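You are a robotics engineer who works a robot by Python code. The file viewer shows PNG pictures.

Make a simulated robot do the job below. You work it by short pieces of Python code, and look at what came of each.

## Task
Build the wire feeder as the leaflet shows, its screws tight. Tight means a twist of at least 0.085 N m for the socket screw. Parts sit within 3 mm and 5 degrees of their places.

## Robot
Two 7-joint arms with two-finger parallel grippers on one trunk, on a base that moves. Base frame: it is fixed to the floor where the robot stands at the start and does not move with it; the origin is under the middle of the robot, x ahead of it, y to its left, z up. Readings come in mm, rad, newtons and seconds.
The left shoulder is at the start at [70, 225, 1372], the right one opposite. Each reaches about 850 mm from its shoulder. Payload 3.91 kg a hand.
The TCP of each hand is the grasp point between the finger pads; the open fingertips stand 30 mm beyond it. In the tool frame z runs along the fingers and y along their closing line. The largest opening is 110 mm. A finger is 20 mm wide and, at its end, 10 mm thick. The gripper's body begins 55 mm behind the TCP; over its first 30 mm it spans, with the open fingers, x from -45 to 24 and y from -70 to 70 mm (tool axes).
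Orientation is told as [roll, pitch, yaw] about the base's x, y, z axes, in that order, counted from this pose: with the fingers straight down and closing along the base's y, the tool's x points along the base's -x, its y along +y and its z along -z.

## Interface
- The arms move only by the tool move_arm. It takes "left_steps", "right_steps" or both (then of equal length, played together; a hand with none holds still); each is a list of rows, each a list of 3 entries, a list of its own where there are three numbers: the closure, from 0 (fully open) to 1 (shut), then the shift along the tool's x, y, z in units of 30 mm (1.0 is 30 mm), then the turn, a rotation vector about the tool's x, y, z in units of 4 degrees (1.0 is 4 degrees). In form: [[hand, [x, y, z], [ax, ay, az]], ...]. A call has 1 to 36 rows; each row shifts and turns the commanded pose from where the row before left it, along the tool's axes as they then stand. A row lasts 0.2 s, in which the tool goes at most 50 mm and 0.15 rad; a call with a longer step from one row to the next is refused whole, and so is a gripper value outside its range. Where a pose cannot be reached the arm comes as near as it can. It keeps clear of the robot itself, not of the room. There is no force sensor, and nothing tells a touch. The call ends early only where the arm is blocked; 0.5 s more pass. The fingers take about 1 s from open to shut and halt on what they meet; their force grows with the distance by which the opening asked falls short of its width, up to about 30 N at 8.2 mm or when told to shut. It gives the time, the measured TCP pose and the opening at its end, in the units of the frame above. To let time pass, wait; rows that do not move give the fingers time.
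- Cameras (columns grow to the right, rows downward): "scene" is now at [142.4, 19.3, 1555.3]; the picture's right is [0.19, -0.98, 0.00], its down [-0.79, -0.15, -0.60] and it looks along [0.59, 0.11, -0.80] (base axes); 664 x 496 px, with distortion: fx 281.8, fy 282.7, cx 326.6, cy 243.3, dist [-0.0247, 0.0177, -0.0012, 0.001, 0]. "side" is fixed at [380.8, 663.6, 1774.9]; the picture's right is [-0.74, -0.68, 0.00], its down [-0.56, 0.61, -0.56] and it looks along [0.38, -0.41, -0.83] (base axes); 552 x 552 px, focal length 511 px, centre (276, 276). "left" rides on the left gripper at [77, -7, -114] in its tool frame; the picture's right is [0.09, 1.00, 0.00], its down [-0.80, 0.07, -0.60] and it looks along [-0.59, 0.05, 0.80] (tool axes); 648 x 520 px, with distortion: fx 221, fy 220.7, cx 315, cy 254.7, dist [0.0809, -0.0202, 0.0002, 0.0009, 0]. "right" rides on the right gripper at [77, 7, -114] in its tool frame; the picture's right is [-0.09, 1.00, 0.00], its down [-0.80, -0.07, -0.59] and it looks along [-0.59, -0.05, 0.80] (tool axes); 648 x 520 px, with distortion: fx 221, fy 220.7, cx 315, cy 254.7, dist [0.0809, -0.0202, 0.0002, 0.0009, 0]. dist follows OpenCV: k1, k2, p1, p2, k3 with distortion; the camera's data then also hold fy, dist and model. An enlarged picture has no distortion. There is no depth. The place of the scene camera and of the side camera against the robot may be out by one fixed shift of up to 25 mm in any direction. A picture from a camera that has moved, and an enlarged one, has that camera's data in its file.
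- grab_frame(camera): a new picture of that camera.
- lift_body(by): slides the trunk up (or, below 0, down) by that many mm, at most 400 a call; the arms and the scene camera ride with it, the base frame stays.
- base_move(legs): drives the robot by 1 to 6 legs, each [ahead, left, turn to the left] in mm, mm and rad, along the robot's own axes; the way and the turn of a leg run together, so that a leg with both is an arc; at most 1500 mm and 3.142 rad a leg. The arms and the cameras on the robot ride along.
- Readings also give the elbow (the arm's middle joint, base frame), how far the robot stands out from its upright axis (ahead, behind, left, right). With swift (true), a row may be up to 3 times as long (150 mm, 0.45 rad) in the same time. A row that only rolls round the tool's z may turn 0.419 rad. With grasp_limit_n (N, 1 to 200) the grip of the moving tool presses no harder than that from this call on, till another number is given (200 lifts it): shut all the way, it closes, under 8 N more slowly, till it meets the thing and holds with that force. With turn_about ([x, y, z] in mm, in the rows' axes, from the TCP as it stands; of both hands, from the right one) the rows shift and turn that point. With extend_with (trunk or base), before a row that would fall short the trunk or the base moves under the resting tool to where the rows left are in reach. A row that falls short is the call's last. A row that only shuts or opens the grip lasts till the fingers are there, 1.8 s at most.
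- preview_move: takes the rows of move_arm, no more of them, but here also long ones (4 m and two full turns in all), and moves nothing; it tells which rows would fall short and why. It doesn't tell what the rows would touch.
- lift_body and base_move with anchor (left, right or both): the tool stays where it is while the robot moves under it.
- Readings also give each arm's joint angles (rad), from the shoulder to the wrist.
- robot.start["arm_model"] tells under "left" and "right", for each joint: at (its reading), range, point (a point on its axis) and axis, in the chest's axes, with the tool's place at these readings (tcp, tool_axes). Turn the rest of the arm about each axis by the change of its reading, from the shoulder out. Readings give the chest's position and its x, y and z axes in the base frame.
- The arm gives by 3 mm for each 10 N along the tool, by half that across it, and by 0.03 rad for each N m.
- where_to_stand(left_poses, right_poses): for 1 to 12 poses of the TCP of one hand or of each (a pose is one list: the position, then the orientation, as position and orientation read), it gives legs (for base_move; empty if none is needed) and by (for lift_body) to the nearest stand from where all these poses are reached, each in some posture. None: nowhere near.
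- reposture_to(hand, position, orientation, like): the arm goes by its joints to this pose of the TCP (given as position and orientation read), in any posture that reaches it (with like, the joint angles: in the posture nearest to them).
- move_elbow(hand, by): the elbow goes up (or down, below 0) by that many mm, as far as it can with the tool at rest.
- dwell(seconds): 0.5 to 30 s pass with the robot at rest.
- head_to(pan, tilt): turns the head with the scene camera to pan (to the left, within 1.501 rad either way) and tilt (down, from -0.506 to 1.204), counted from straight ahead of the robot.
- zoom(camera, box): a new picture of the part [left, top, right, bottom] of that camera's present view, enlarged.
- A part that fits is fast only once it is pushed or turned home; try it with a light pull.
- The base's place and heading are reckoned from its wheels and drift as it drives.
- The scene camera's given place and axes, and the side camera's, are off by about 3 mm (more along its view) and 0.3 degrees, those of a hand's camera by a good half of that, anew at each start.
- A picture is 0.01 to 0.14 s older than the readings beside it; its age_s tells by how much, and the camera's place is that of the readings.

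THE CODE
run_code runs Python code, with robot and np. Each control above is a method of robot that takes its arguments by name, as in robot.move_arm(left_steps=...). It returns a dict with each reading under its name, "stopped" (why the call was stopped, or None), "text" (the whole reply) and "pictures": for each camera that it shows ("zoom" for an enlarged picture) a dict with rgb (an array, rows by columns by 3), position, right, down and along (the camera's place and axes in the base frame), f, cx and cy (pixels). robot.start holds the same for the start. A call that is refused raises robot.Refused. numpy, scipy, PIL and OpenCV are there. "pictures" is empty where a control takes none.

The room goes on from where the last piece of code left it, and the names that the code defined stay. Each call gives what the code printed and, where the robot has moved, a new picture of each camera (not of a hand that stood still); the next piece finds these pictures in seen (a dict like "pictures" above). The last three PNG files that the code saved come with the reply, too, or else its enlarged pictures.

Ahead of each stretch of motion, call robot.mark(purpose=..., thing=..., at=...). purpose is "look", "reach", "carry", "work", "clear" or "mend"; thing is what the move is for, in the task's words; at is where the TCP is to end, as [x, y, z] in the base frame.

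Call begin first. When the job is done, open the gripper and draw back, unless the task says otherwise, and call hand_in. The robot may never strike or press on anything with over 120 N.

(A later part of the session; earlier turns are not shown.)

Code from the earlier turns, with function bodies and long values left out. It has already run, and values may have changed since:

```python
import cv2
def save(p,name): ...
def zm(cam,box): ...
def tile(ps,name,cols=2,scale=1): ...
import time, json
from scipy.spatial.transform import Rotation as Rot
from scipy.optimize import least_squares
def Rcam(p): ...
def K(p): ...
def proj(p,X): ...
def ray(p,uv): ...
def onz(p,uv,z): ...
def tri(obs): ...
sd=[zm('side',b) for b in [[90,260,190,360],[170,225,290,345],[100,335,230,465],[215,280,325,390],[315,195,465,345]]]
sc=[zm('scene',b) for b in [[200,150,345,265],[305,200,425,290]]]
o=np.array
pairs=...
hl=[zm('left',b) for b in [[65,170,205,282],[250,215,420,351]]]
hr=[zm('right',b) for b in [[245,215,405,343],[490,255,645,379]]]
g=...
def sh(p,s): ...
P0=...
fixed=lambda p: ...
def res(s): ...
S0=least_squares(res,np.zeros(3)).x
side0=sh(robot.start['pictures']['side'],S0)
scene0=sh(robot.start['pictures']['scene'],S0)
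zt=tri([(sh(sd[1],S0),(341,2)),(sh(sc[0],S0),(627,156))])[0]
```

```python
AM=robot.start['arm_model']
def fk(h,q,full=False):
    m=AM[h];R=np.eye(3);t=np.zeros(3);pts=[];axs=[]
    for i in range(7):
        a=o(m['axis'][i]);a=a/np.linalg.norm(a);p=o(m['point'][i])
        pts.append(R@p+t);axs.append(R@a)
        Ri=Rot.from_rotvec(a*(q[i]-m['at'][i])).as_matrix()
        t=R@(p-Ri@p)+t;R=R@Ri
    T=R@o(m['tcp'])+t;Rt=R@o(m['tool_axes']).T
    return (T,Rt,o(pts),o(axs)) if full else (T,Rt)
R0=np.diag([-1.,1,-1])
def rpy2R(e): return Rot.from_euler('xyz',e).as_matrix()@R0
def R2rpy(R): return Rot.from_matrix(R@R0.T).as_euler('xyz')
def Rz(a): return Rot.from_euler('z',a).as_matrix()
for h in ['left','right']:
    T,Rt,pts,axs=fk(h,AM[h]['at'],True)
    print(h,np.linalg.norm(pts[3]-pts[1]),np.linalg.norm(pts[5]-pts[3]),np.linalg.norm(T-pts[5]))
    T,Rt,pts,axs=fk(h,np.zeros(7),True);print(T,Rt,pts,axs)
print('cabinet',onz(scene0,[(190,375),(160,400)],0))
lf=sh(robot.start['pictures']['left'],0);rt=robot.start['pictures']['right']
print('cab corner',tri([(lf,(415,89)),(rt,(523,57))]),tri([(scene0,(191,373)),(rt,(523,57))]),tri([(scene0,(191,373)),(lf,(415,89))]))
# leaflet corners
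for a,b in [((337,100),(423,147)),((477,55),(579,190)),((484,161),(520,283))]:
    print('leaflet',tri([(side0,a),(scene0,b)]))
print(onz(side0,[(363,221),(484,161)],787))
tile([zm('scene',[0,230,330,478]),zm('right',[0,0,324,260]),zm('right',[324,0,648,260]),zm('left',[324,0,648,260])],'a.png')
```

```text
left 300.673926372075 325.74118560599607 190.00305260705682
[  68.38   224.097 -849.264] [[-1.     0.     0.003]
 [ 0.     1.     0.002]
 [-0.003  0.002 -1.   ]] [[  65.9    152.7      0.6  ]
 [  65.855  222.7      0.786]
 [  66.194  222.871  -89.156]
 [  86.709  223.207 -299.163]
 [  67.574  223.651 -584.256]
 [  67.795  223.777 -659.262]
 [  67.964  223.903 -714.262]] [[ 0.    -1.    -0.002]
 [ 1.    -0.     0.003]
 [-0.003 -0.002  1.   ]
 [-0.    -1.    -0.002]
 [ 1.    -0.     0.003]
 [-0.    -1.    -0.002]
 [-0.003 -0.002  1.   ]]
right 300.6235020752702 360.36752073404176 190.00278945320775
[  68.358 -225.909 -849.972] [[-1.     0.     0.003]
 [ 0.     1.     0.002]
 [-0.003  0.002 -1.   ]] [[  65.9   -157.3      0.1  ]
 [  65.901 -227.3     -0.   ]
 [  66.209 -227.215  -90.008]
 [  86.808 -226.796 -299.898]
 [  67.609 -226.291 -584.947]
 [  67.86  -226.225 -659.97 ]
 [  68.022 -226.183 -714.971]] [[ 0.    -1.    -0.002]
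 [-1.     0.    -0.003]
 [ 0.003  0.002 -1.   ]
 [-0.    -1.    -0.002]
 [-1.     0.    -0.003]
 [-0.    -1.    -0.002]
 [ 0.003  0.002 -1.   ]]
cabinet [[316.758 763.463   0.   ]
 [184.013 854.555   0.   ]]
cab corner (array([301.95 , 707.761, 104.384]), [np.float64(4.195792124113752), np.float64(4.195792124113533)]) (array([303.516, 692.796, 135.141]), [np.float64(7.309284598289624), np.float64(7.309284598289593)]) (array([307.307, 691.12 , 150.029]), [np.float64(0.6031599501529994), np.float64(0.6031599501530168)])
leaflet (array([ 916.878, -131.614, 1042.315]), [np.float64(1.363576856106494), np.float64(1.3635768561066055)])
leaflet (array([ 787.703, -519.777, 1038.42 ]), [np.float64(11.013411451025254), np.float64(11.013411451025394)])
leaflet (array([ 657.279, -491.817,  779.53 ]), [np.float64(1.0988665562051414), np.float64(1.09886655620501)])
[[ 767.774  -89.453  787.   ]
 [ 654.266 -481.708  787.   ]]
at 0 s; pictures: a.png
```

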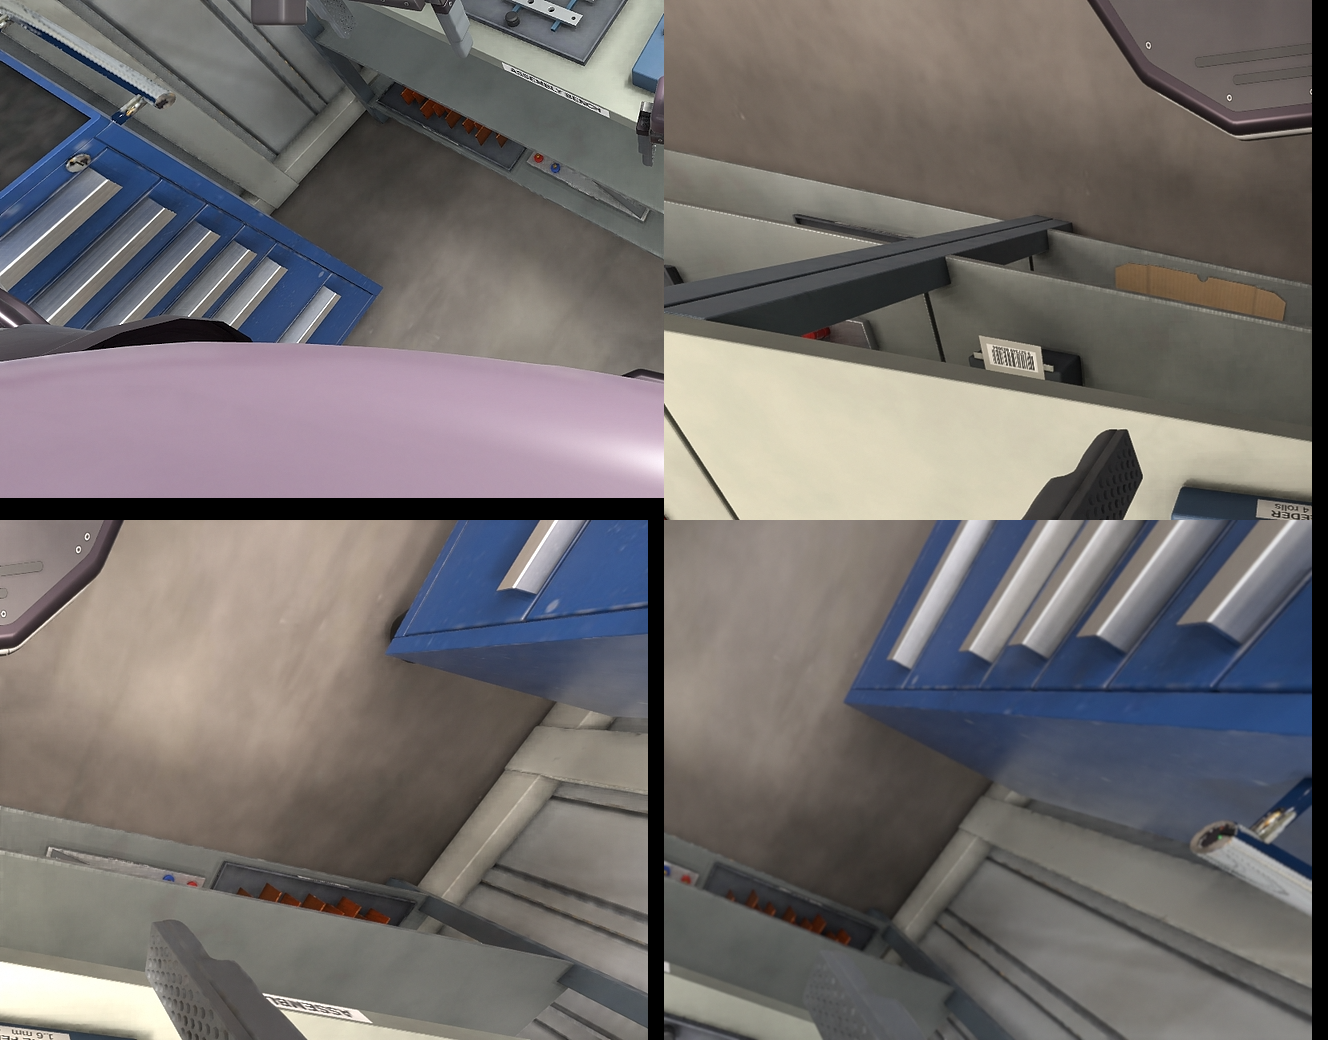

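```python
LIM={h:o(AM[h]['range']) for h in ['left','right']}
def ik(h,T,R,q0,it=60,margin=0.08):
    q=o(q0,float).copy();lo=LIM[h][:,0]+margin;hi=LIM[h][:,1]-margin
    for _ in range(it):
        t,r,pts,axs=fk(h,q,True)
        e=np.r_[(T-t)/300,Rot.from_matrix(R@r.T).as_rotvec()]
        if np.linalg.norm(e)<1e-4: break
        J=np.vstack([np.cross(axs,t-pts).T/300,axs.T])
        free=np.ones(7)
        for k in range(3):
            Jf=J*free;dq=Jf.T@np.linalg.solve(Jf@Jf.T+1e-3*np.eye(6),e)
            bad=((q<=lo+1e-6)&(dq<0))|((q>=hi-1e-6)&(dq>0))
            if not bad.any():break
            free[bad]=0
        n=np.abs(dq).max()
        if n>0.3:dq*=0.3/n
        q=np.clip(q+dq,lo,hi)
    return q,np.linalg.norm(e)
print('base vertex',tri([(lf,(243,48)),(rt,(288,68))]),tri([(lf,(243,48)),(rt,(330,65))]))
for z in [200,250,300]:print(z,onz(side0,[(512,419),(472,431),(444,466),(437,520)],z))
side_full=zm('side',[50,210,350,510]);sf=sh(side_full,S0)
parts0={'brass':(197,275,809),'capK':(273,370,812),'capY':(251,260,812),'guideY':(148,430,825),'guideG':(195,302,825),'guideR':(106,338,825),
'g1':(245,292,809),'g2':(273,279,809),'g3':(206,362,809),'g4':(140,326,809),'sA':(115,307,803),'sB':(146,350,803),'kA':(141,296,803),'kB':(233,244,803),
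'barA':(260,326,808),'barB':(274,348,808),'scr1':(132,383,815),'scr4':(193,350,815),'key':(183,396,808)}
PX={k:onz(side0,[v[:2]],v[2])[0] for k,v in parts0.items()}
for k,v in PX.items():print(k,v)
PX.update(nip=o([549,-84,850.]),pegR=o([603,-98,860.]),postRR=o([679,-58,875.]),postFL=o([578,57,875.]),pegL=o([652,96,860.]))
def test(stand,zs,hs=(0,90)):
    x,y,th=stand;C=o([x,y,zs]);Rb=Rz(th);out={}
    for k,v in PX.items():
        worst=0
        for hh in hs:
            T=Rb.T@(v+o([0,0,24+hh])-C);R=Rb.T@Rz(-0.24)@R0
            q,e=ik('left',T,R,AM['left']['at']);worst=max(worst,e)
        out[k]=(worst,q)
    return out
for st in [(200,300,-0.8),(220,330,-1.0),(180,250,-0.6)]:
  for zs in [1150,1250,1330]:
    r=test(st,zs);print(st,zs,[(k,round(v[0],3)) for k,v in r.items() if v[0]>1e-3])
```

```text
base vertex (array([ 202.   , -133.468, -600.169]), [np.float64(4.845629782846334), np.float64(4.8456297828463155)]) (array([254.749,  65.981, 224.251]), [np.float64(0.2468709625712644), np.float64(0.246870962571238)])
200 [[ 180.36  -214.352  200.   ]
 [ 252.448  -97.339  200.   ]
 [ 259.56    49.78   200.   ]
 [ 195.095  188.162  200.   ]]
250 [[ 186.418 -186.354  250.   ]
 [ 256.205  -73.077  250.   ]
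 [ 263.089   69.345  250.   ]
 [ 200.683  203.308  250.   ]]
300 [[ 192.477 -158.356  300.   ]
 [ 259.962  -48.814  300.   ]
 [ 266.619   88.91   300.   ]
 [ 206.271  218.455  300.   ]]
brass [938.644 308.072 809.   ]
capK [655.062 361.643 812.   ]
capY [876.342 197.037 812.   ]
guideY [740.26  608.935 825.   ]
guideG [880.566 364.245 825.   ]
guideR [951.088 545.984 825.   ]
g1 [827.038 266.981 809.   ]
g2 [804.923 199.807 809.   ]
g3 [767.714 439.869 809.   ]
g4 [931.016 478.006 809.   ]
sA [1011.5    483.991  803.   ]
sB [881.267 504.118 803.   ]
kA [991.883 427.678 803.   ]
kB [945.039 188.041 803.   ]
barA [744.453 305.671 808.   ]
barB [687.802 323.274 808.   ]
scr1 [839.505 570.29  815.   ]
scr4 [804.225 441.087 815.   ]
key [748.516 519.128 808.   ]
(200, 300, -0.8) 1150 [('sA', np.float64(0.075)), ('kA', np.float64(0.021)), ('kB', np.float64(0.137)), ('nip', np.float64(0.683)), ('pegR', np.float64(0.628)), ('postRR', np.float64(0.444)), ('postFL', np.float64(0.41)), ('pegL', np.float64(0.248))]
(200, 300, -0.8) 1250 [('brass', np.float64(0.17)), ('capK', np.float64(0.068)), ('capY', np.float64(0.191)), ('guideR', np.float64(0.065)), ('g1', np.float64(0.047)), ('g2', np.float64(0.148)), ('g4', np.float64(0.07)), ('sA', np.float64(0.312)), ('kA', np.float64(0.281)), ('kB', np.float64(0.322)), ('nip', np.float64(0.8)), ('pegR', np.float64(0.751)), ('postRR', np.float64(0.563)), ('postFL', np.float64(0.493)), ('pegL', np.float64(0.332))]
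(200, 300, -0.8) 1330 [('brass', np.float64(0.372)), ('capK', np.float64(0.12)), ('capY', np.float64(0.398)), ('guideG', np.float64(0.239)), ('guideR', np.float64(0.302)), ('g1', np.float64(0.287)), ('g2', np.float64(0.349)), ('g4', np.float64(0.321)), ('sA', np.float64(0.517)), ('kA', np.float64(0.464)), ('kB', np.float64(0.528)), ('barA', np.float64(0.218)), ('barB', np.float64(0.146)), ('scr4', np.float64(0.077)), ('nip', np.float64(0.905)), ('pegR', np.float64(0.865)), ('postRR', np.float64(0.702)), ('postFL', np.float64(0.566)), ('pegL', np.float64(0.444))]
(220, 330, -1.0) 1150 [('capK', np.float64(0.109)), ('guideY', np.float64(0.093)), ('nip', np.float64(0.634)), ('pegR', np.float64(0.549)), ('postRR', np.float64(0.346)), ('postFL', np.float64(0.457)), ('pegL', np.float64(0.29))]
(220, 330, -1.0) 1250 [('brass', np.float64(0.05)), ('capK', np.float64(0.007)), ('capY', np.float64(0.07)), ('g2', np.float64(0.039)), ('kA', np.float64(0.077)), ('kB', np.float64(0.19)), ('nip', np.float64(0.777)), ('pegR', np.float64(0.691)), ('postRR', np.float64(0.489)), ('postFL', np.float64(0.496)), ('pegL', np.float64(0.324))]
(220, 330, -1.0) 1330 [('brass', np.float64(0.24)), ('capY', np.float64(0.273)), ('g1', np.float64(0.152)), ('g2', np.float64(0.233)), ('kA', np.float64(0.056)), ('kB', np.float64(0.385)), ('barA', np.float64(0.077)), ('barB', np.float64(0.08)), ('nip', np.float64(0.874)), ('pegR', np.float64(0.815)), ('postRR', np.float64(0.643)), ('postFL', np.float64(0.543)), ('pegL', np.float64(0.406))]
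(180, 250, -0.6) 1150 [('brass', np.float64(0.119)), ('capY', np.float64(0.155)), ('guideR', np.float64(0.055)), ('g2', np.float64(0.049)), ('g4', np.float64(0.009)), ('sA', np.float64(0.269)), ('kA', np.float64(0.173)), ('kB', np.float64(0.303)), ('nip', np.float64(0.702)), ('pegR', np.float64(0.675)), ('postRR', np.float64(0.521)), ('postFL', np.float64(0.364)), ('pegL', np.float64(0.194))]
(180, 250, -0.6) 1250 [('brass', np.float64(0.301)), ('capY', np.float64(0.325)), ('guideG', np.float64(0.112)), ('guideR', np.float64(0.281)), ('g1', np.float64(0.16)), ('g2', np.float64(0.233)), ('g4', np.float64(0.271)), ('sA', np.float64(0.487)), ('sB', np.float64(0.147)), ('kA', np.float64(0.453)), ('kB', np.float64(0.468)), ('barA', np.float64(0.019)), ('nip', np.float64(0.796)), ('pegR', np.float64(0.776)), ('postRR', np.float64(0.628)), ('postFL', np.float64(0.443)), ('pegL', np.float64(0.306))]
(180, 250, -0.6) 1330 [('brass', np.float64(0.499)), ('capK', np.float64(0.156)), ('capY', np.float64(0.507)), ('guideG', np.float64(0.318)), ('guideR', np.float64(0.48)), ('g1', np.float64(0.366)), ('g2', np.float64(0.428)), ('g3', np.float64(0.195)), ('g4', np.float64(0.452)), ('sA', np.float64(0.697)), ('sB', np.float64(0.322)), ('kA', np.float64(0.663)), ('kB', np.float64(0.652)), ('barA', np.float64(0.25)), ('barB', np.float64(0.207)), ('scr1', np.float64(0.252)), ('scr4', np.float64(0.21)), ('nip', np.float64(0.922)), ('pegR', np.float64(0.902)), ('postRR', np.float64(0.76)), ('postFL', np.float64(0.537)), ('pegL', np.float64(0.438))]
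at 0 s; pictures: 043_zoom.png
```

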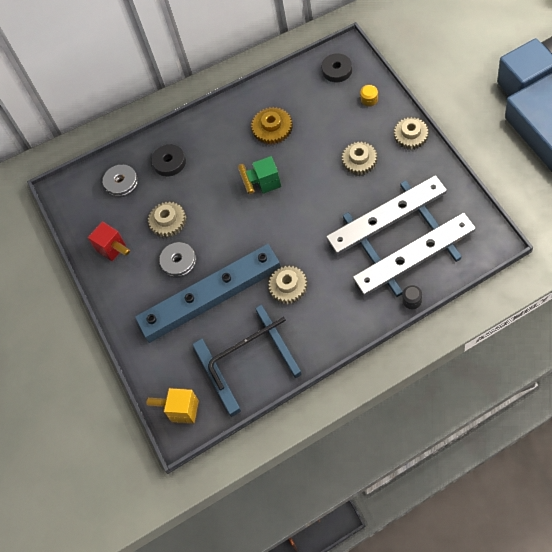

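```python
def skew(a): return np.array([[0,-a[2],a[1]],[a[2],0,-a[0]],[-a[1],a[0],0]])
def fkb(h,Q):
    m=AM[h];n=len(Q);R=np.tile(np.eye(3),(n,1,1));t=np.zeros((n,3));pts=np.zeros((n,7,3));axs=np.zeros((n,7,3))
    for i in range(7):
        a=o(m['axis'][i]);a=a/np.linalg.norm(a);p=o(m['point'][i]);Kx=skew(a)
        pts[:,i]=R@p+t;axs[:,i]=R@a
        d=(Q[:,i]-m['at'][i])[:,None,None]
        Ri=np.eye(3)+np.sin(d)*Kx+(1-np.cos(d))*(Kx@Kx)
        t=np.einsum('nij,nj->ni',R,p-Ri@p)+t;R=R@Ri
    return R@o(m['tcp'])+t,R@o(m['tool_axes']).T,pts,axs
def ikb(h,T,R,Q0,it=50,margin=0.08,freeyaw=False):
    Q=o(Q0,float).copy();lo=LIM[h][:,0]+margin;hi=LIM[h][:,1]-margin
    if freeyaw: lo[6]=-99;hi[6]=99
    T=np.broadcast_to(T,(len(Q),3));R=np.broadcast_to(R,(len(Q),3,3))
    for _ in range(it):
        t,r,pts,axs=fkb(h,Q)
        e=np.c_[(T-t)/300,Rot.from_matrix(R@r.transpose(0,2,1)).as_rotvec()]
        J=np.concatenate([np.cross(axs,t[:,None]-pts).transpose(0,2,1)/300,axs.transpose(0,2,1)],1)
        free=np.ones((len(Q),7))
        for k in range(2):
            Jf=J*free[:,None];dq=np.einsum('nji,nj->ni',Jf,np.linalg.solve(Jf@Jf.transpose(0,2,1)+1e-3*np.eye(6),e[...,None])[...,0])
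            free[((Q<=lo+1e-6)&(dq<0))|((Q>=hi-1e-6)&(dq>0))]=0
        n=np.abs(dq).max(1,keepdims=True);dq*=np.minimum(1,0.35/np.maximum(n,1e-9))
        Q=np.clip(Q+dq,lo,hi)
    return Q,np.linalg.norm(e,axis=1)
rng=np.random.default_rng(0)
def seeds(h,n): return rng.uniform(LIM[h][:,0],LIM[h][:,1],(n,7))
# reach map in chest frame, tool down
t0=time.time()
for dz in [-250,-330,-410]:
    xs=np.arange(150,760,50);ys=np.arange(-350,760,50)
    G=o([[x,y,dz] for x in xs for y in ys],float);ns=12
    Q,e=ikb('left',np.repeat(G,ns,0),R0,seeds('left',ns*len(G)),freeyaw=True,it=40)
    ok=(e<2e-3).reshape(len(xs),len(ys),ns);j6=Q[:,5].reshape(ok.shape)
    print('dz',dz,'cols y',ys[0],'..',ys[-1])
    for i,x in enumerate(xs):
        print(x,''.join(('B' if (ok[i,j]&(j6[i,j]>0)).any() and (ok[i,j]&(j6[i,j]<0)).any() else '+' if (ok[i,j]&(j6[i,j]>0)).any() else '-' if ok[i,j].any() else '.')+('|' if ys[j]==-50 else '') for j in range(len(ys))))
print(time.time()-t0)
```

```text
dz -250 cols y -350 .. 750
150 .....++|..........++++++
200 .....++|+........+++++++
250 ....+++|+.......++++++++
300 ....++.|+++....+++++++++
350 ....+++|+++++++++++++++B
400 ....+++|+++++++++++++++B
450 ....+++|+.++++++++++++B-
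500 .....++|.+++++++++++++-.
550 ......+|++++++++++++--..
600 .......|++++++++++B--...
650 .......|--B++++B---.....
700 .......|.--------.......
750 .......|................
dz -330 cols y -350 .. 750
150 ......-|-........BBBB++B
200 .....-B|B-......-BBB+B+B
250 ....BB-|B--....-BBBBBB+B
300 ....B--|B+B.---BBBBBB+BB
350 ....BB+|B--BB-BBBBBB++BB
400 .....B+|.B+BBBBB+BBB+B+-
450 ....+++|.B--.+BBBB++BB-.
500 .....B+|+-+B+B+B++BBB--.
550 ......B|BB++++++BBBB--..
600 ......-|BB-BBBBB+BB-....
650 .......|--BBBBBB.--.....
700 .......|..------........
750 .......|................
dz -410 cols y -350 .. 750
150 ...----|---....---BBBBBB
200 ...----|----------BBBBBB
250 ....---|---------BBBBBBB
300 ...----|--------BBBBBBBB
350 ....BB-|-------BBBBBBBBB
400 ....-BB|BB-B---BBBBBBBB.
450 .....BB|B-BBBB-+BBBBBB-.
500 .....-B|BBBBB-BBBBBBB-..
550 ......B|B-BB-BBBBBB--...
600 ......-|B-BBBBBBBB-.....
650 .......|.--BBB---.......
700 .......|................
750 .......|................
2.509831666946411
at 0 s; pictures: none, as the robot has not moved
```

```python
keys=['sA','kB','guideR','guideY','capK','barB','scr1','nip','pegR','postRR','postFL','pegL']
poses=[list(PX[k]+o([0,0,25]))+[0,0,-0.24] for k in keys]
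try:
    r=robot.where_to_stand(left_poses=poses);print(r['text'])
except Exception as e: print(e)
ub=o([0.9597,-0.281]);vb=o([0.281,0.9597])
def score(stand,zs,hs=(0,70),ns=16):
    x,y,th=stand;C=o([x,y,zs]);Rb=Rz(th)
    G=o([Rb.T@(PX[k]+o([0,0,24+hh])-C) for k in keys for hh in hs])
    best=np.zeros(len(G))-1
    for mg in [0.05,0.2,0.35,0.5]:
        Q,e=ikb('left',np.repeat(G,ns,0),R0,seeds('left',ns*len(G)),freeyaw=True,it=30,margin=mg)
        best[(e<3e-3).reshape(len(G),ns).any(1)]=mg
    return best.reshape(len(keys),-1).min(1)
print(keys)
for u in [145]:
  for v in [280,340,400]:
    for th in [-0.9,-1.1,-1.3]:
      for zs in [1180,1250]:
        xy=u*ub+v*vb;print(xy.round(),th,zs,score((*xy,th),zs))
```

```text
legs: [[225.0, 375.0, 0.0], [0.0, 0.0, -1.571]]
by: -200.0
['sA', 'kB', 'guideR', 'guideY', 'capK', 'barB', 'scr1', 'nip', 'pegR', 'postRR', 'postFL', 'pegL']
[218. 228.] -0.9 1180 [ 0.35  0.35  0.5   0.5  -1.    0.05  0.35  0.35  0.35  0.2   0.2   0.2 ]
[218. 228.] -0.9 1250 [0.35 0.35 0.5  0.5  0.05 0.2  0.5  0.35 0.35 0.2  0.2  0.2 ]
[218. 228.] -1.1 1180 [ 0.5   0.35  0.5   0.35 -1.    0.05  0.35  0.2   0.2   0.2   0.05  0.05]
[218. 228.] -1.1 1250 [0.5  0.35 0.5  0.5  0.05 0.2  0.5  0.35 0.2  0.2  0.05 0.2 ]
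[218. 228.] -1.3 1180 [ 0.2   0.5   0.35  0.05  0.05  0.05  0.2   0.2   0.2   0.35 -1.   -1.  ]
[218. 228.] -1.3 1250 [ 0.05  0.5   0.35  0.05  0.2   0.2   0.2   0.2   0.2   0.2  -1.    0.05]
[235. 286.] -0.9 1180 [ 0.2   0.35  0.5   0.5  -1.    0.05  0.5   0.35  0.35  0.2   0.35  0.2 ]
[235. 286.] -0.9 1250 [0.35 0.35 0.5  0.5  0.05 0.2  0.5  0.35 0.35 0.35 0.35 0.2 ]
[235. 286.] -1.1 1180 [ 0.5   0.35  0.5   0.35 -1.   -1.    0.5   0.35  0.2   0.2   0.2   0.2 ]
[235. 286.] -1.1 1250 [0.5  0.35 0.5  0.5  0.05 0.05 0.5  0.35 0.35 0.2  0.2  0.2 ]
[235. 286.] -1.3 1180 [ 0.5   0.5   0.35  0.2  -1.   -1.    0.35  0.2   0.2   0.2   0.05  0.05]
[235. 286.] -1.3 1250 [0.5  0.5  0.5  0.35 0.05 0.05 0.5  0.2  0.2  0.2  0.05 0.05]
[252. 343.] -0.9 1180 [ 0.35  0.35  0.5   0.35 -1.    0.05  0.5   0.35  0.2   0.2   0.35  0.2 ]
[252. 343.] -0.9 1250 [0.35 0.35 0.5  0.35 0.05 0.2  0.5  0.2  0.2  0.35 0.35 0.35]
[252. 343.] -1.1 1180 [ 0.5   0.35  0.5   0.35 -1.   -1.    0.5   0.35  0.2   0.2   0.2   0.2 ]
[252. 343.] -1.1 1250 [ 0.5   0.35  0.5   0.35 -1.    0.05  0.5   0.35  0.35  0.2   0.35  0.2 ]
[252. 343.] -1.3 1180 [ 0.5   0.5   0.35  0.35 -1.   -1.    0.35  0.2   0.2   0.2   0.2   0.2 ]
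[252. 343.] -1.3 1250 [ 0.5   0.35  0.5   0.5  -1.    0.05  0.5   0.2   0.2   0.2   0.2   0.2 ]
at 0 s; pictures: scene, side
```

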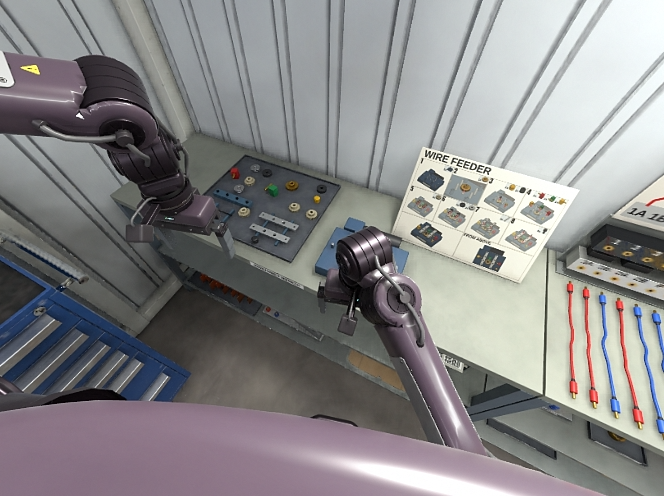

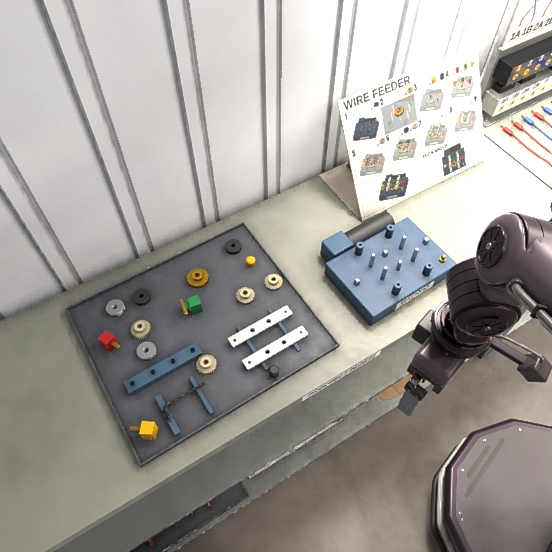

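```python
SIZE={'side':(552,552),'scene':(664,496),'left':(648,520),'right':(648,520)}
def zat(cam,X,mag=6,full=None,shift=None):
    p=full if full is not None else robot.grab_frame(camera=cam)['pictures'][cam]
    if shift is not None:p=sh(p,shift)
    u,v=proj(p,X)[0];W,H=SIZE[cam];w=W/mag;h=H/mag
    l=int(np.clip(u-w/2,0,W-w));t=int(np.clip(v-h/2,0,H-h))
    z=zm(cam,[l,t,l+round(w),t+round(h)])
    return sh(z,shift) if shift is not None else z
D0={}
sfull=robot.start['pictures']['side'];cfull=robot.start['pictures']['scene']
for k in parts0:
    D0[k]=(zat('side',PX[k],8,sfull,S0),zat('scene',PX[k],8,cfull,S0))
D0['feeder']=[zat('side',X,6,sfull,S0) for X in [(610,40,850),(600,-50,850),(660,0,850)]]
def crop(p,X,r=110,s=2):
    u,v=proj(p,X)[0];M=o([[s,0,s*(r-u)],[0,s,s*(r-v)]],float)
    return cv2.warpAffine(p['rgb'],M,(2*r*s,2*r*s),flags=cv2.INTER_CUBIC)
ks=['brass','capK','capY','guideY','guideG','guideR']
tile([crop(D0[k][j],PX[k],110,2) for j in (0,1) for k in ks[:3]],'a.png',3)
tile([crop(D0[k][j],PX[k],110,2) for j in (0,1) for k in ks[3:]],'b.png',3)
tile([crop(D0[k][j],PX[k],110,2) for j in (0,1) for k in ['g1','sB','scr4']],'c.png',3)
print(D0['brass'][0]['f'],D0['brass'][1]['f'])
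```

```text
4088.9 2245.3
at 0 s; pictures: a.png, b.png, c.png
```

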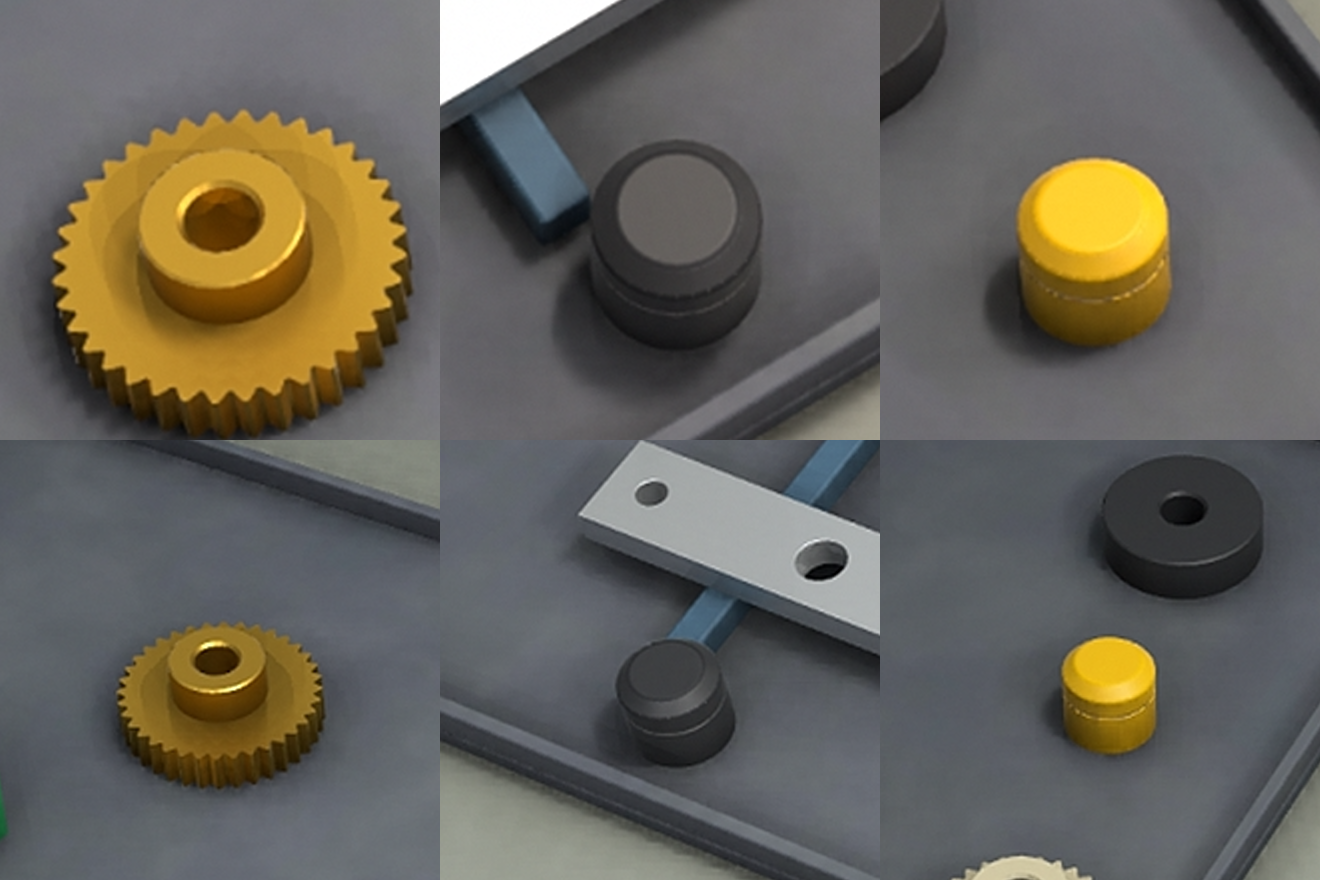

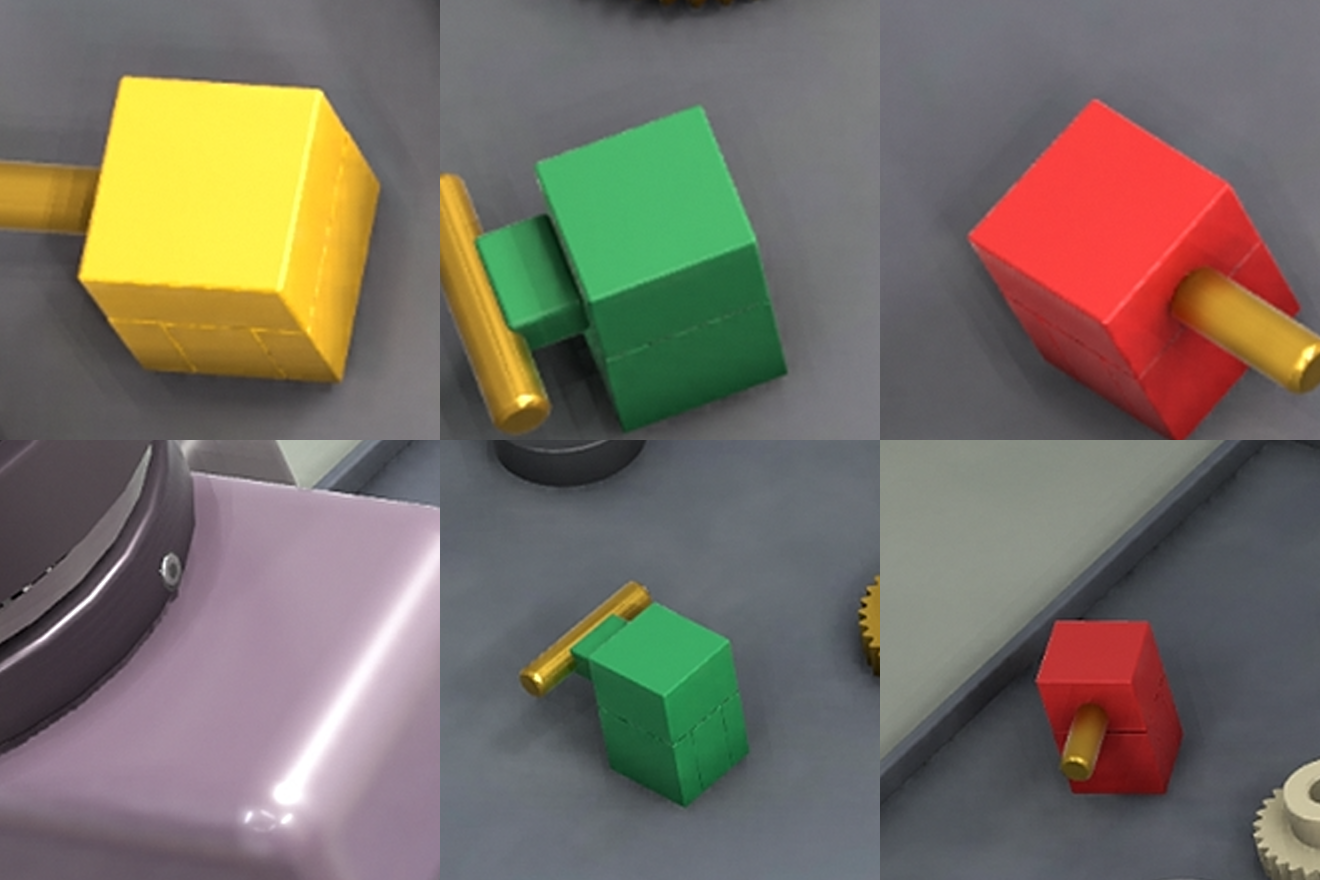

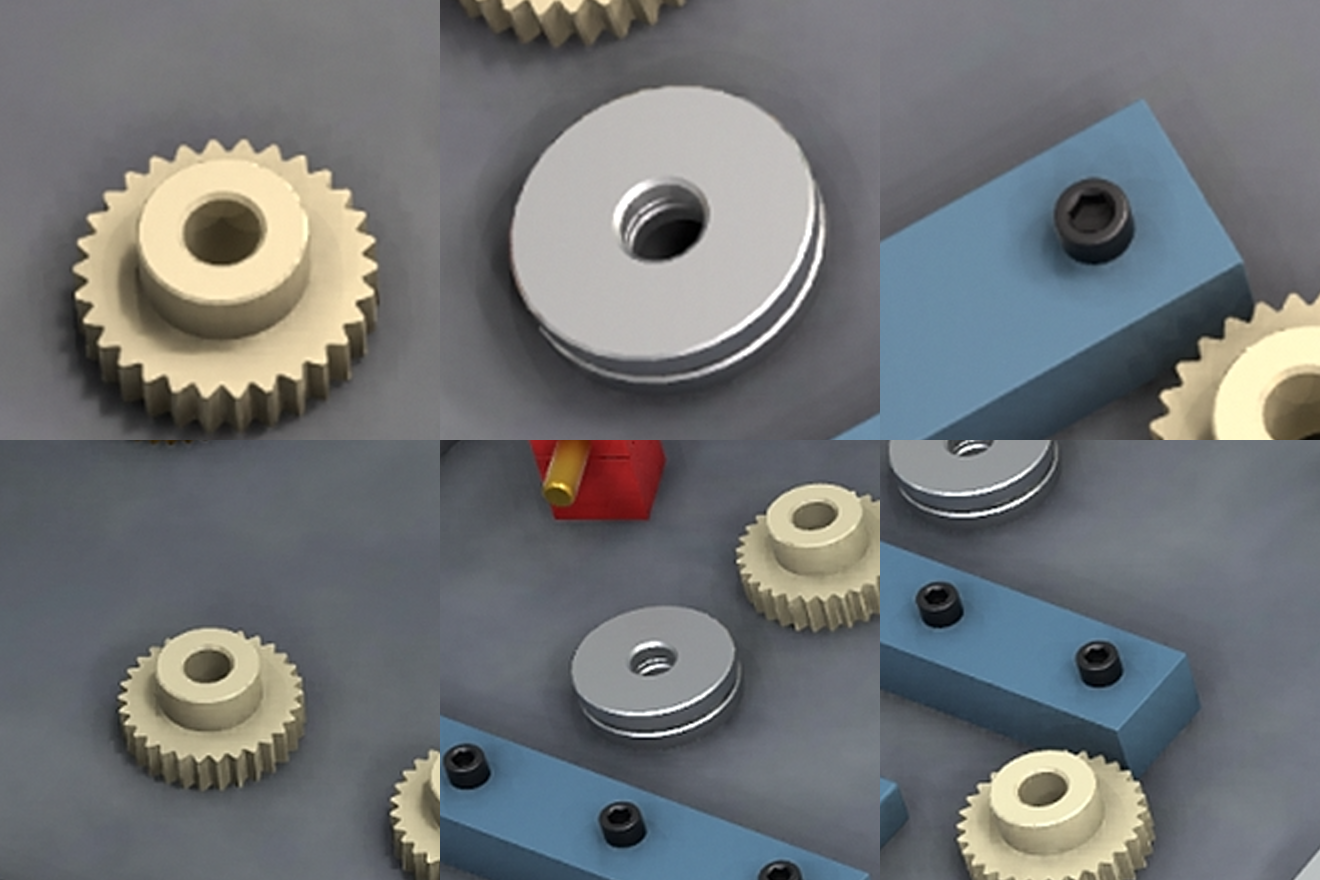

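```python
from scipy.ndimage import map_coordinates,gaussian_filter
EZ=o([0,0,1.])
def prj(p,X):
    if 'dist' in p: return proj(p,X)
    if '_R' not in p:p['_R']=Rcam(p)
    c=(np.atleast_2d(X)-p['position'])@p['_R'].T
    return np.c_[p['f']*c[:,0]/c[:,2]+p['cx'],p.get('fy',p['f'])*c[:,1]/c[:,2]+p['cy']]
def basis(c,p,ax):
    d=p['position']-c;d=d-ax*(d@ax);D=np.linalg.norm(d);d=d/D;return d,np.cross(ax,d),D
def circ(c,r,p,a0=-180,a1=180,n=40,ax=EZ):
    # arc; angle 0 faces the camera
    c=o(c,float);e1,e2,_=basis(c,p,ax);a=np.radians(a0+(a1-a0)*(np.arange(n)+.5)/n)[:,None]
    return np.c_[c+r*(np.cos(a)*e1+np.sin(a)*e2),-np.sin(a)*e1+np.cos(a)*e2]
def seg(A,B,n=10,m=0.1):
    A=o(A,float);B=o(B,float);t=np.linspace(m,1-m,n)[:,None];d=(B-A)/np.linalg.norm(B-A)
    return np.c_[A+t*(B-A),np.tile(d,(n,1))]
def sil(c,r,h0,h1,p,n=6,ax=EZ,sides=(1,-1)):
    c=o(c,float);e1,e2,D=basis(c,p,ax);ca=min(r/D,.99);sa=np.sqrt(1-ca*ca)
    return np.vstack([seg(c+r*(ca*e1+s*sa*e2)+ax*h0,c+r*(ca*e1+s*sa*e2)+ax*h1,n) for s in sides])
def gimg(p,sig=1.0):
    k='_g%.1f'%sig
    if k not in p:p[k]=gaussian_filter((p['rgb'].astype(np.float32)/255)**0.8*255,(sig,sig,0))
    return p[k]
def edges(p,M,d,thr=1.5,sig=1.0):
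    uv=prj(p,M[:,:3]);t=prj(p,M[:,:3]+0.05*M[:,3:])-uv;t/=np.linalg.norm(t,axis=1)[:,None]+1e-12;nn=np.c_[-t[:,1],t[:,0]]
    s=np.arange(-d-1,d+1.01,0.5);G=gimg(p,sig);V=0
    for w in (-1.5,0,1.5):
        P=uv[:,None]+s[None,:,None]*nn[:,None]+w*t[:,None]
        V=V+np.stack([map_coordinates(G[...,c],[P[...,1],P[...,0]],order=1,mode='nearest') for c in range(3)],-1)/3
    g=np.linalg.norm(V[:,2:]-V[:,:-2],axis=2)/1.732;ss=s[1:-1]
    pk=np.zeros_like(g,bool);pk[:,1:-1]=(g[:,1:-1]>=g[:,2:])&(g[:,1:-1]>g[:,:-2])
    sc_=np.where(pk,np.sqrt(g)*np.exp(-0.5*(ss/(d*0.9))**2),0);i=np.clip(sc_.argmax(1),1,len(ss)-2);a=np.arange(len(i))
    y0,y1,y2=g[a,i-1],g[a,i],g[a,i+1];off=ss[i]+0.5*np.clip(0.5*(y0-y2)/(y0-2*y1+y2-1e-9),-1,1)
    H,W=G.shape[:2]
    ok=(y1>thr)&pk[a,i]&(uv[:,0]>3)&(uv[:,0]<W-4)&(uv[:,1]>3)&(uv[:,1]<H-4)
    if 'mask' in p: ok&=p['mask'][np.clip(uv[:,1].astype(int),0,H-1),np.clip(uv[:,0].astype(int),0,W-1)]
    return uv+off[:,None]*nn,nn,ok
def fit(model,x0,pics,ds=(10,6,4,3,2.5),prior=None,thr=1.5,verbose=True,camf=None):
    x=o(x0,float);x00=x.copy();cf=camf or (lambda x,i,p:p)
    for d in ds:
        E=[edges(cf(x,i,p),model(x,cf(x,i,p)),d,thr) for i,p in enumerate(pics)]
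        def rs(x,pr=True):
            r=[]
            for i,(p,(e,nn,ok)) in enumerate(zip(pics,E)):
                q=cf(x,i,p);r.append((((prj(q,model(x,q)[:,:3])-e)*nn).sum(1))[ok])
            if pr:r.append((x-x00)/(o(prior,float) if prior is not None else 50.)*0.5)
            return np.concatenate(r)
        def loss(z):
            n=len(z)-len(x);out=np.vstack([np.log1p(z),1/(1+z),-1/(1+z)**2]);out[:,n:]=np.vstack([z[n:],np.ones(len(x)),np.zeros(len(x))]);return out
        S=least_squares(rs,x,loss=loss,f_scale=max(0.6,d/5),diff_step=None,max_nfev=25);x=S.x
    r=rs(x,False)
    if verbose:print('  fit',x.round(2),'inl %d/%d'%((np.abs(r)<1).sum(),sum(len(e[2]) for e in E)),'med %.2f'%np.median(np.abs(r)))
    return x
def ov(p,M,X=None,r=110,s=2,col=(255,0,255)):
    uv=prj(p,M[:,:3]);u,v=uv.mean(0) if X is None else prj(p,X)[0]
    A=o([[s,0,s*(r-u)],[0,s,s*(r-v)]],float);im=cv2.warpAffine(p['rgb'],A,(int(2*r*s),int(2*r*s)),flags=cv2.INTER_CUBIC)
    for a in uv@A[:,:2].T+A[:,2]:
        if np.abs(a).max()<5000:cv2.circle(im,(int(round(a[0]*16)),int(round(a[1]*16))),14,col,-1,cv2.LINE_AA,4)
    return im
def sh(p,s):
    q={k:v for k,v in p.items()};q['position']=p['position']+s;return q
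# gear: x,y,ztop,hubR,holeR,hubH
def mgear(x,p):
    c=x[:3];return np.vstack([circ(c,x[3],p),circ(c,x[4],p,n=24),circ(c-EZ*x[5],x[3],p,-70,70,16)])
ims=[];F0={}
for k in ['brass','g1','g2','g3','g4']:
    F0[k]=fit(mgear,np.r_[PX[k],11.5,5,9],D0[k]);ims.append([ov(p,mgear(F0[k],p),r=90) for p in D0[k]])
tile([i[0] for i in ims]+[i[1] for i in ims],'a.png',4)
def mrol(x,p):
    c=x[:3];return np.vstack([circ(c,x[3],p),circ(c,x[4],p,n=24),circ(c-EZ*x[5],x[3],p,-70,70,16)])
ims=[]
for k in ['sA','sB','kA','kB']:
    F0[k]=fit(mrol,np.r_[PX[k],19.5,5,10],D0[k]);ims.append([ov(p,mrol(F0[k],p),r=90) for p in D0[k]])
tile([i[0] for i in ims]+[i[1] for i in ims],'b.png',4)
```

```text
fit [937.92 308.27 810.05  11.67   5.47   9.39] inl 116/160 med 0.53
  fit [824.98 268.51 809.88  11.65   5.4    9.56] inl 106/160 med 0.59
  fit [803.97 199.28 808.93  11.62   5.4    9.67] inl 101/160 med 0.66
  fit [766.73 440.71 812.08  11.71   5.36   9.47] inl 106/160 med 0.42
  fit [929.55 479.71 812.36  11.71   5.41   9.65] inl 147/160 med 0.40
  fit [1010.82  484.57  804.29   19.46    5.32    6.87] inl 156/160 med 0.32
  fit [879.83 504.45 804.78  19.42   5.4    6.56] inl 121/160 med 0.41
  fit [991.53 427.44 803.65  19.41   5.34  10.86] inl 142/160 med 0.39
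  fit [943.49 190.15 800.53  19.59   5.36  10.7 ] inl 99/160 med 0.66
at 0 s; pictures: a.png, b.png
```

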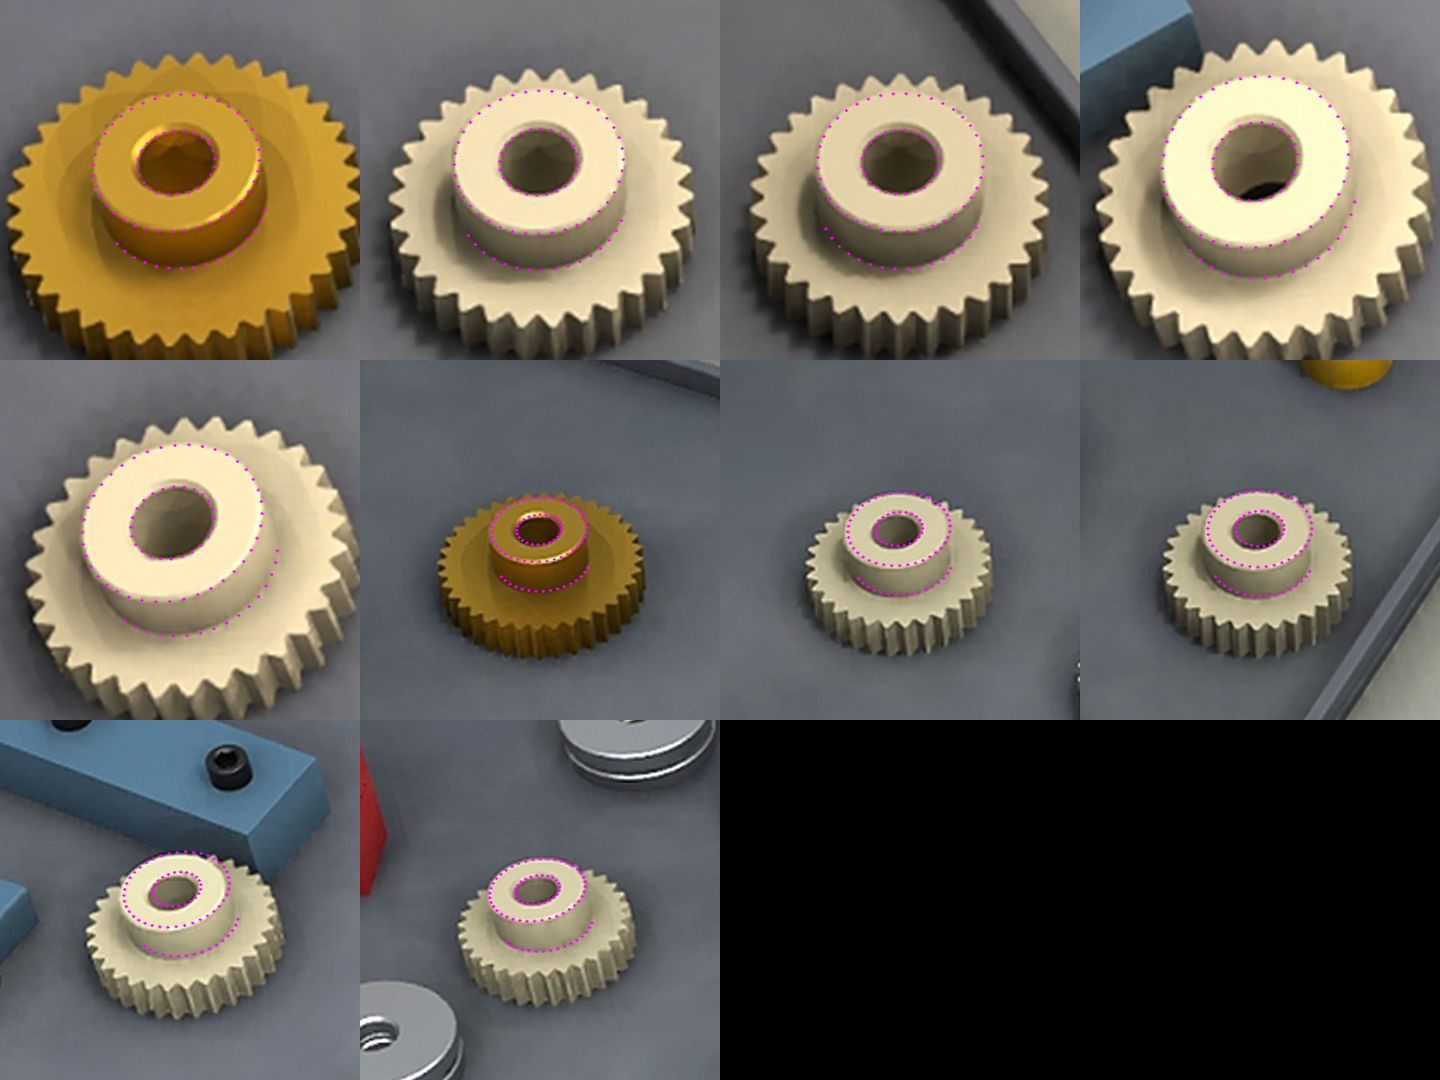

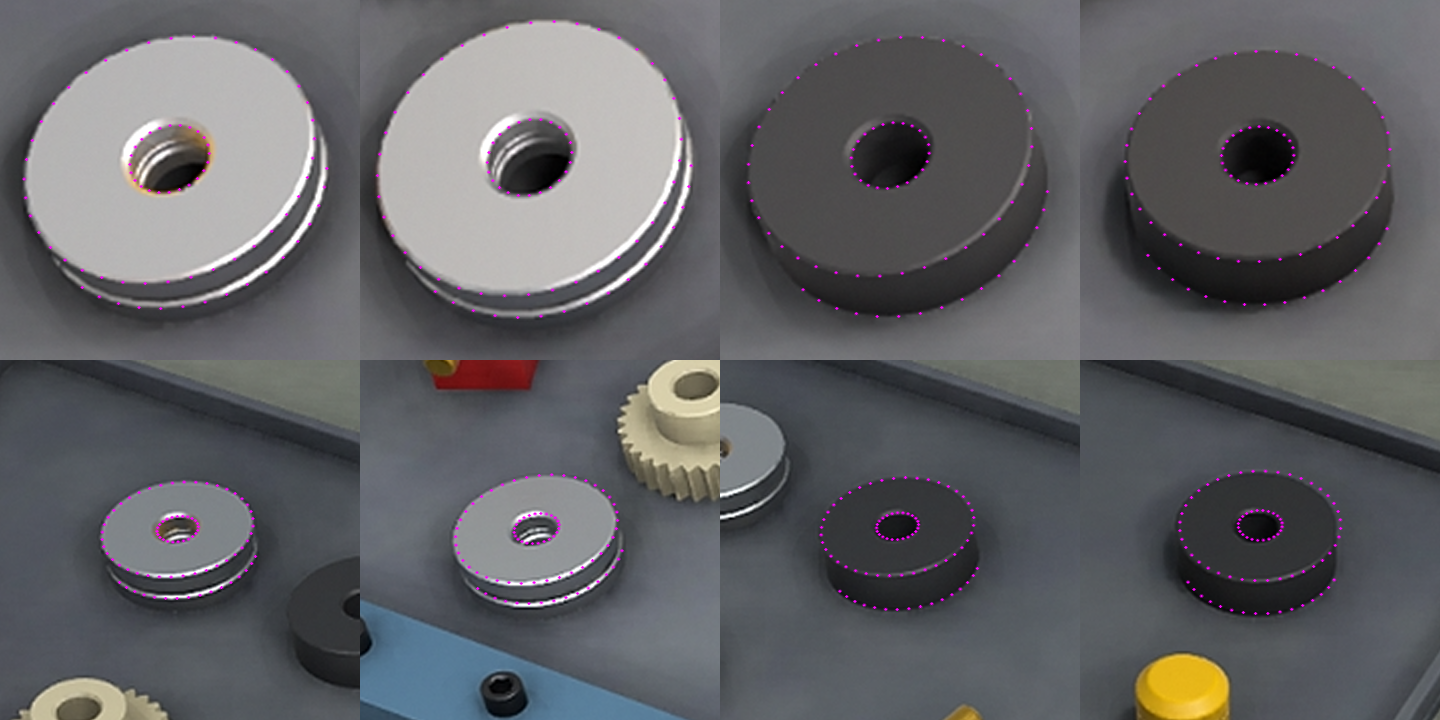

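```python
tile([D0['feeder'][0],D0['feeder'][1]],'a.png',2,1.4)
D0['lfeed']=[zm('left',[90,185,190,265])]
tile([D0['lfeed'][0]],'b.png',1,1.8)
tile([zm('side',[cx-12,cy-12,cx+12,cy+12]) for cx,cy in [(442,258),(385,272),(397,288),(357,281)]],'c.png',2)
```

```text
at 0 s; pictures: a.png, b.png, c.png
```

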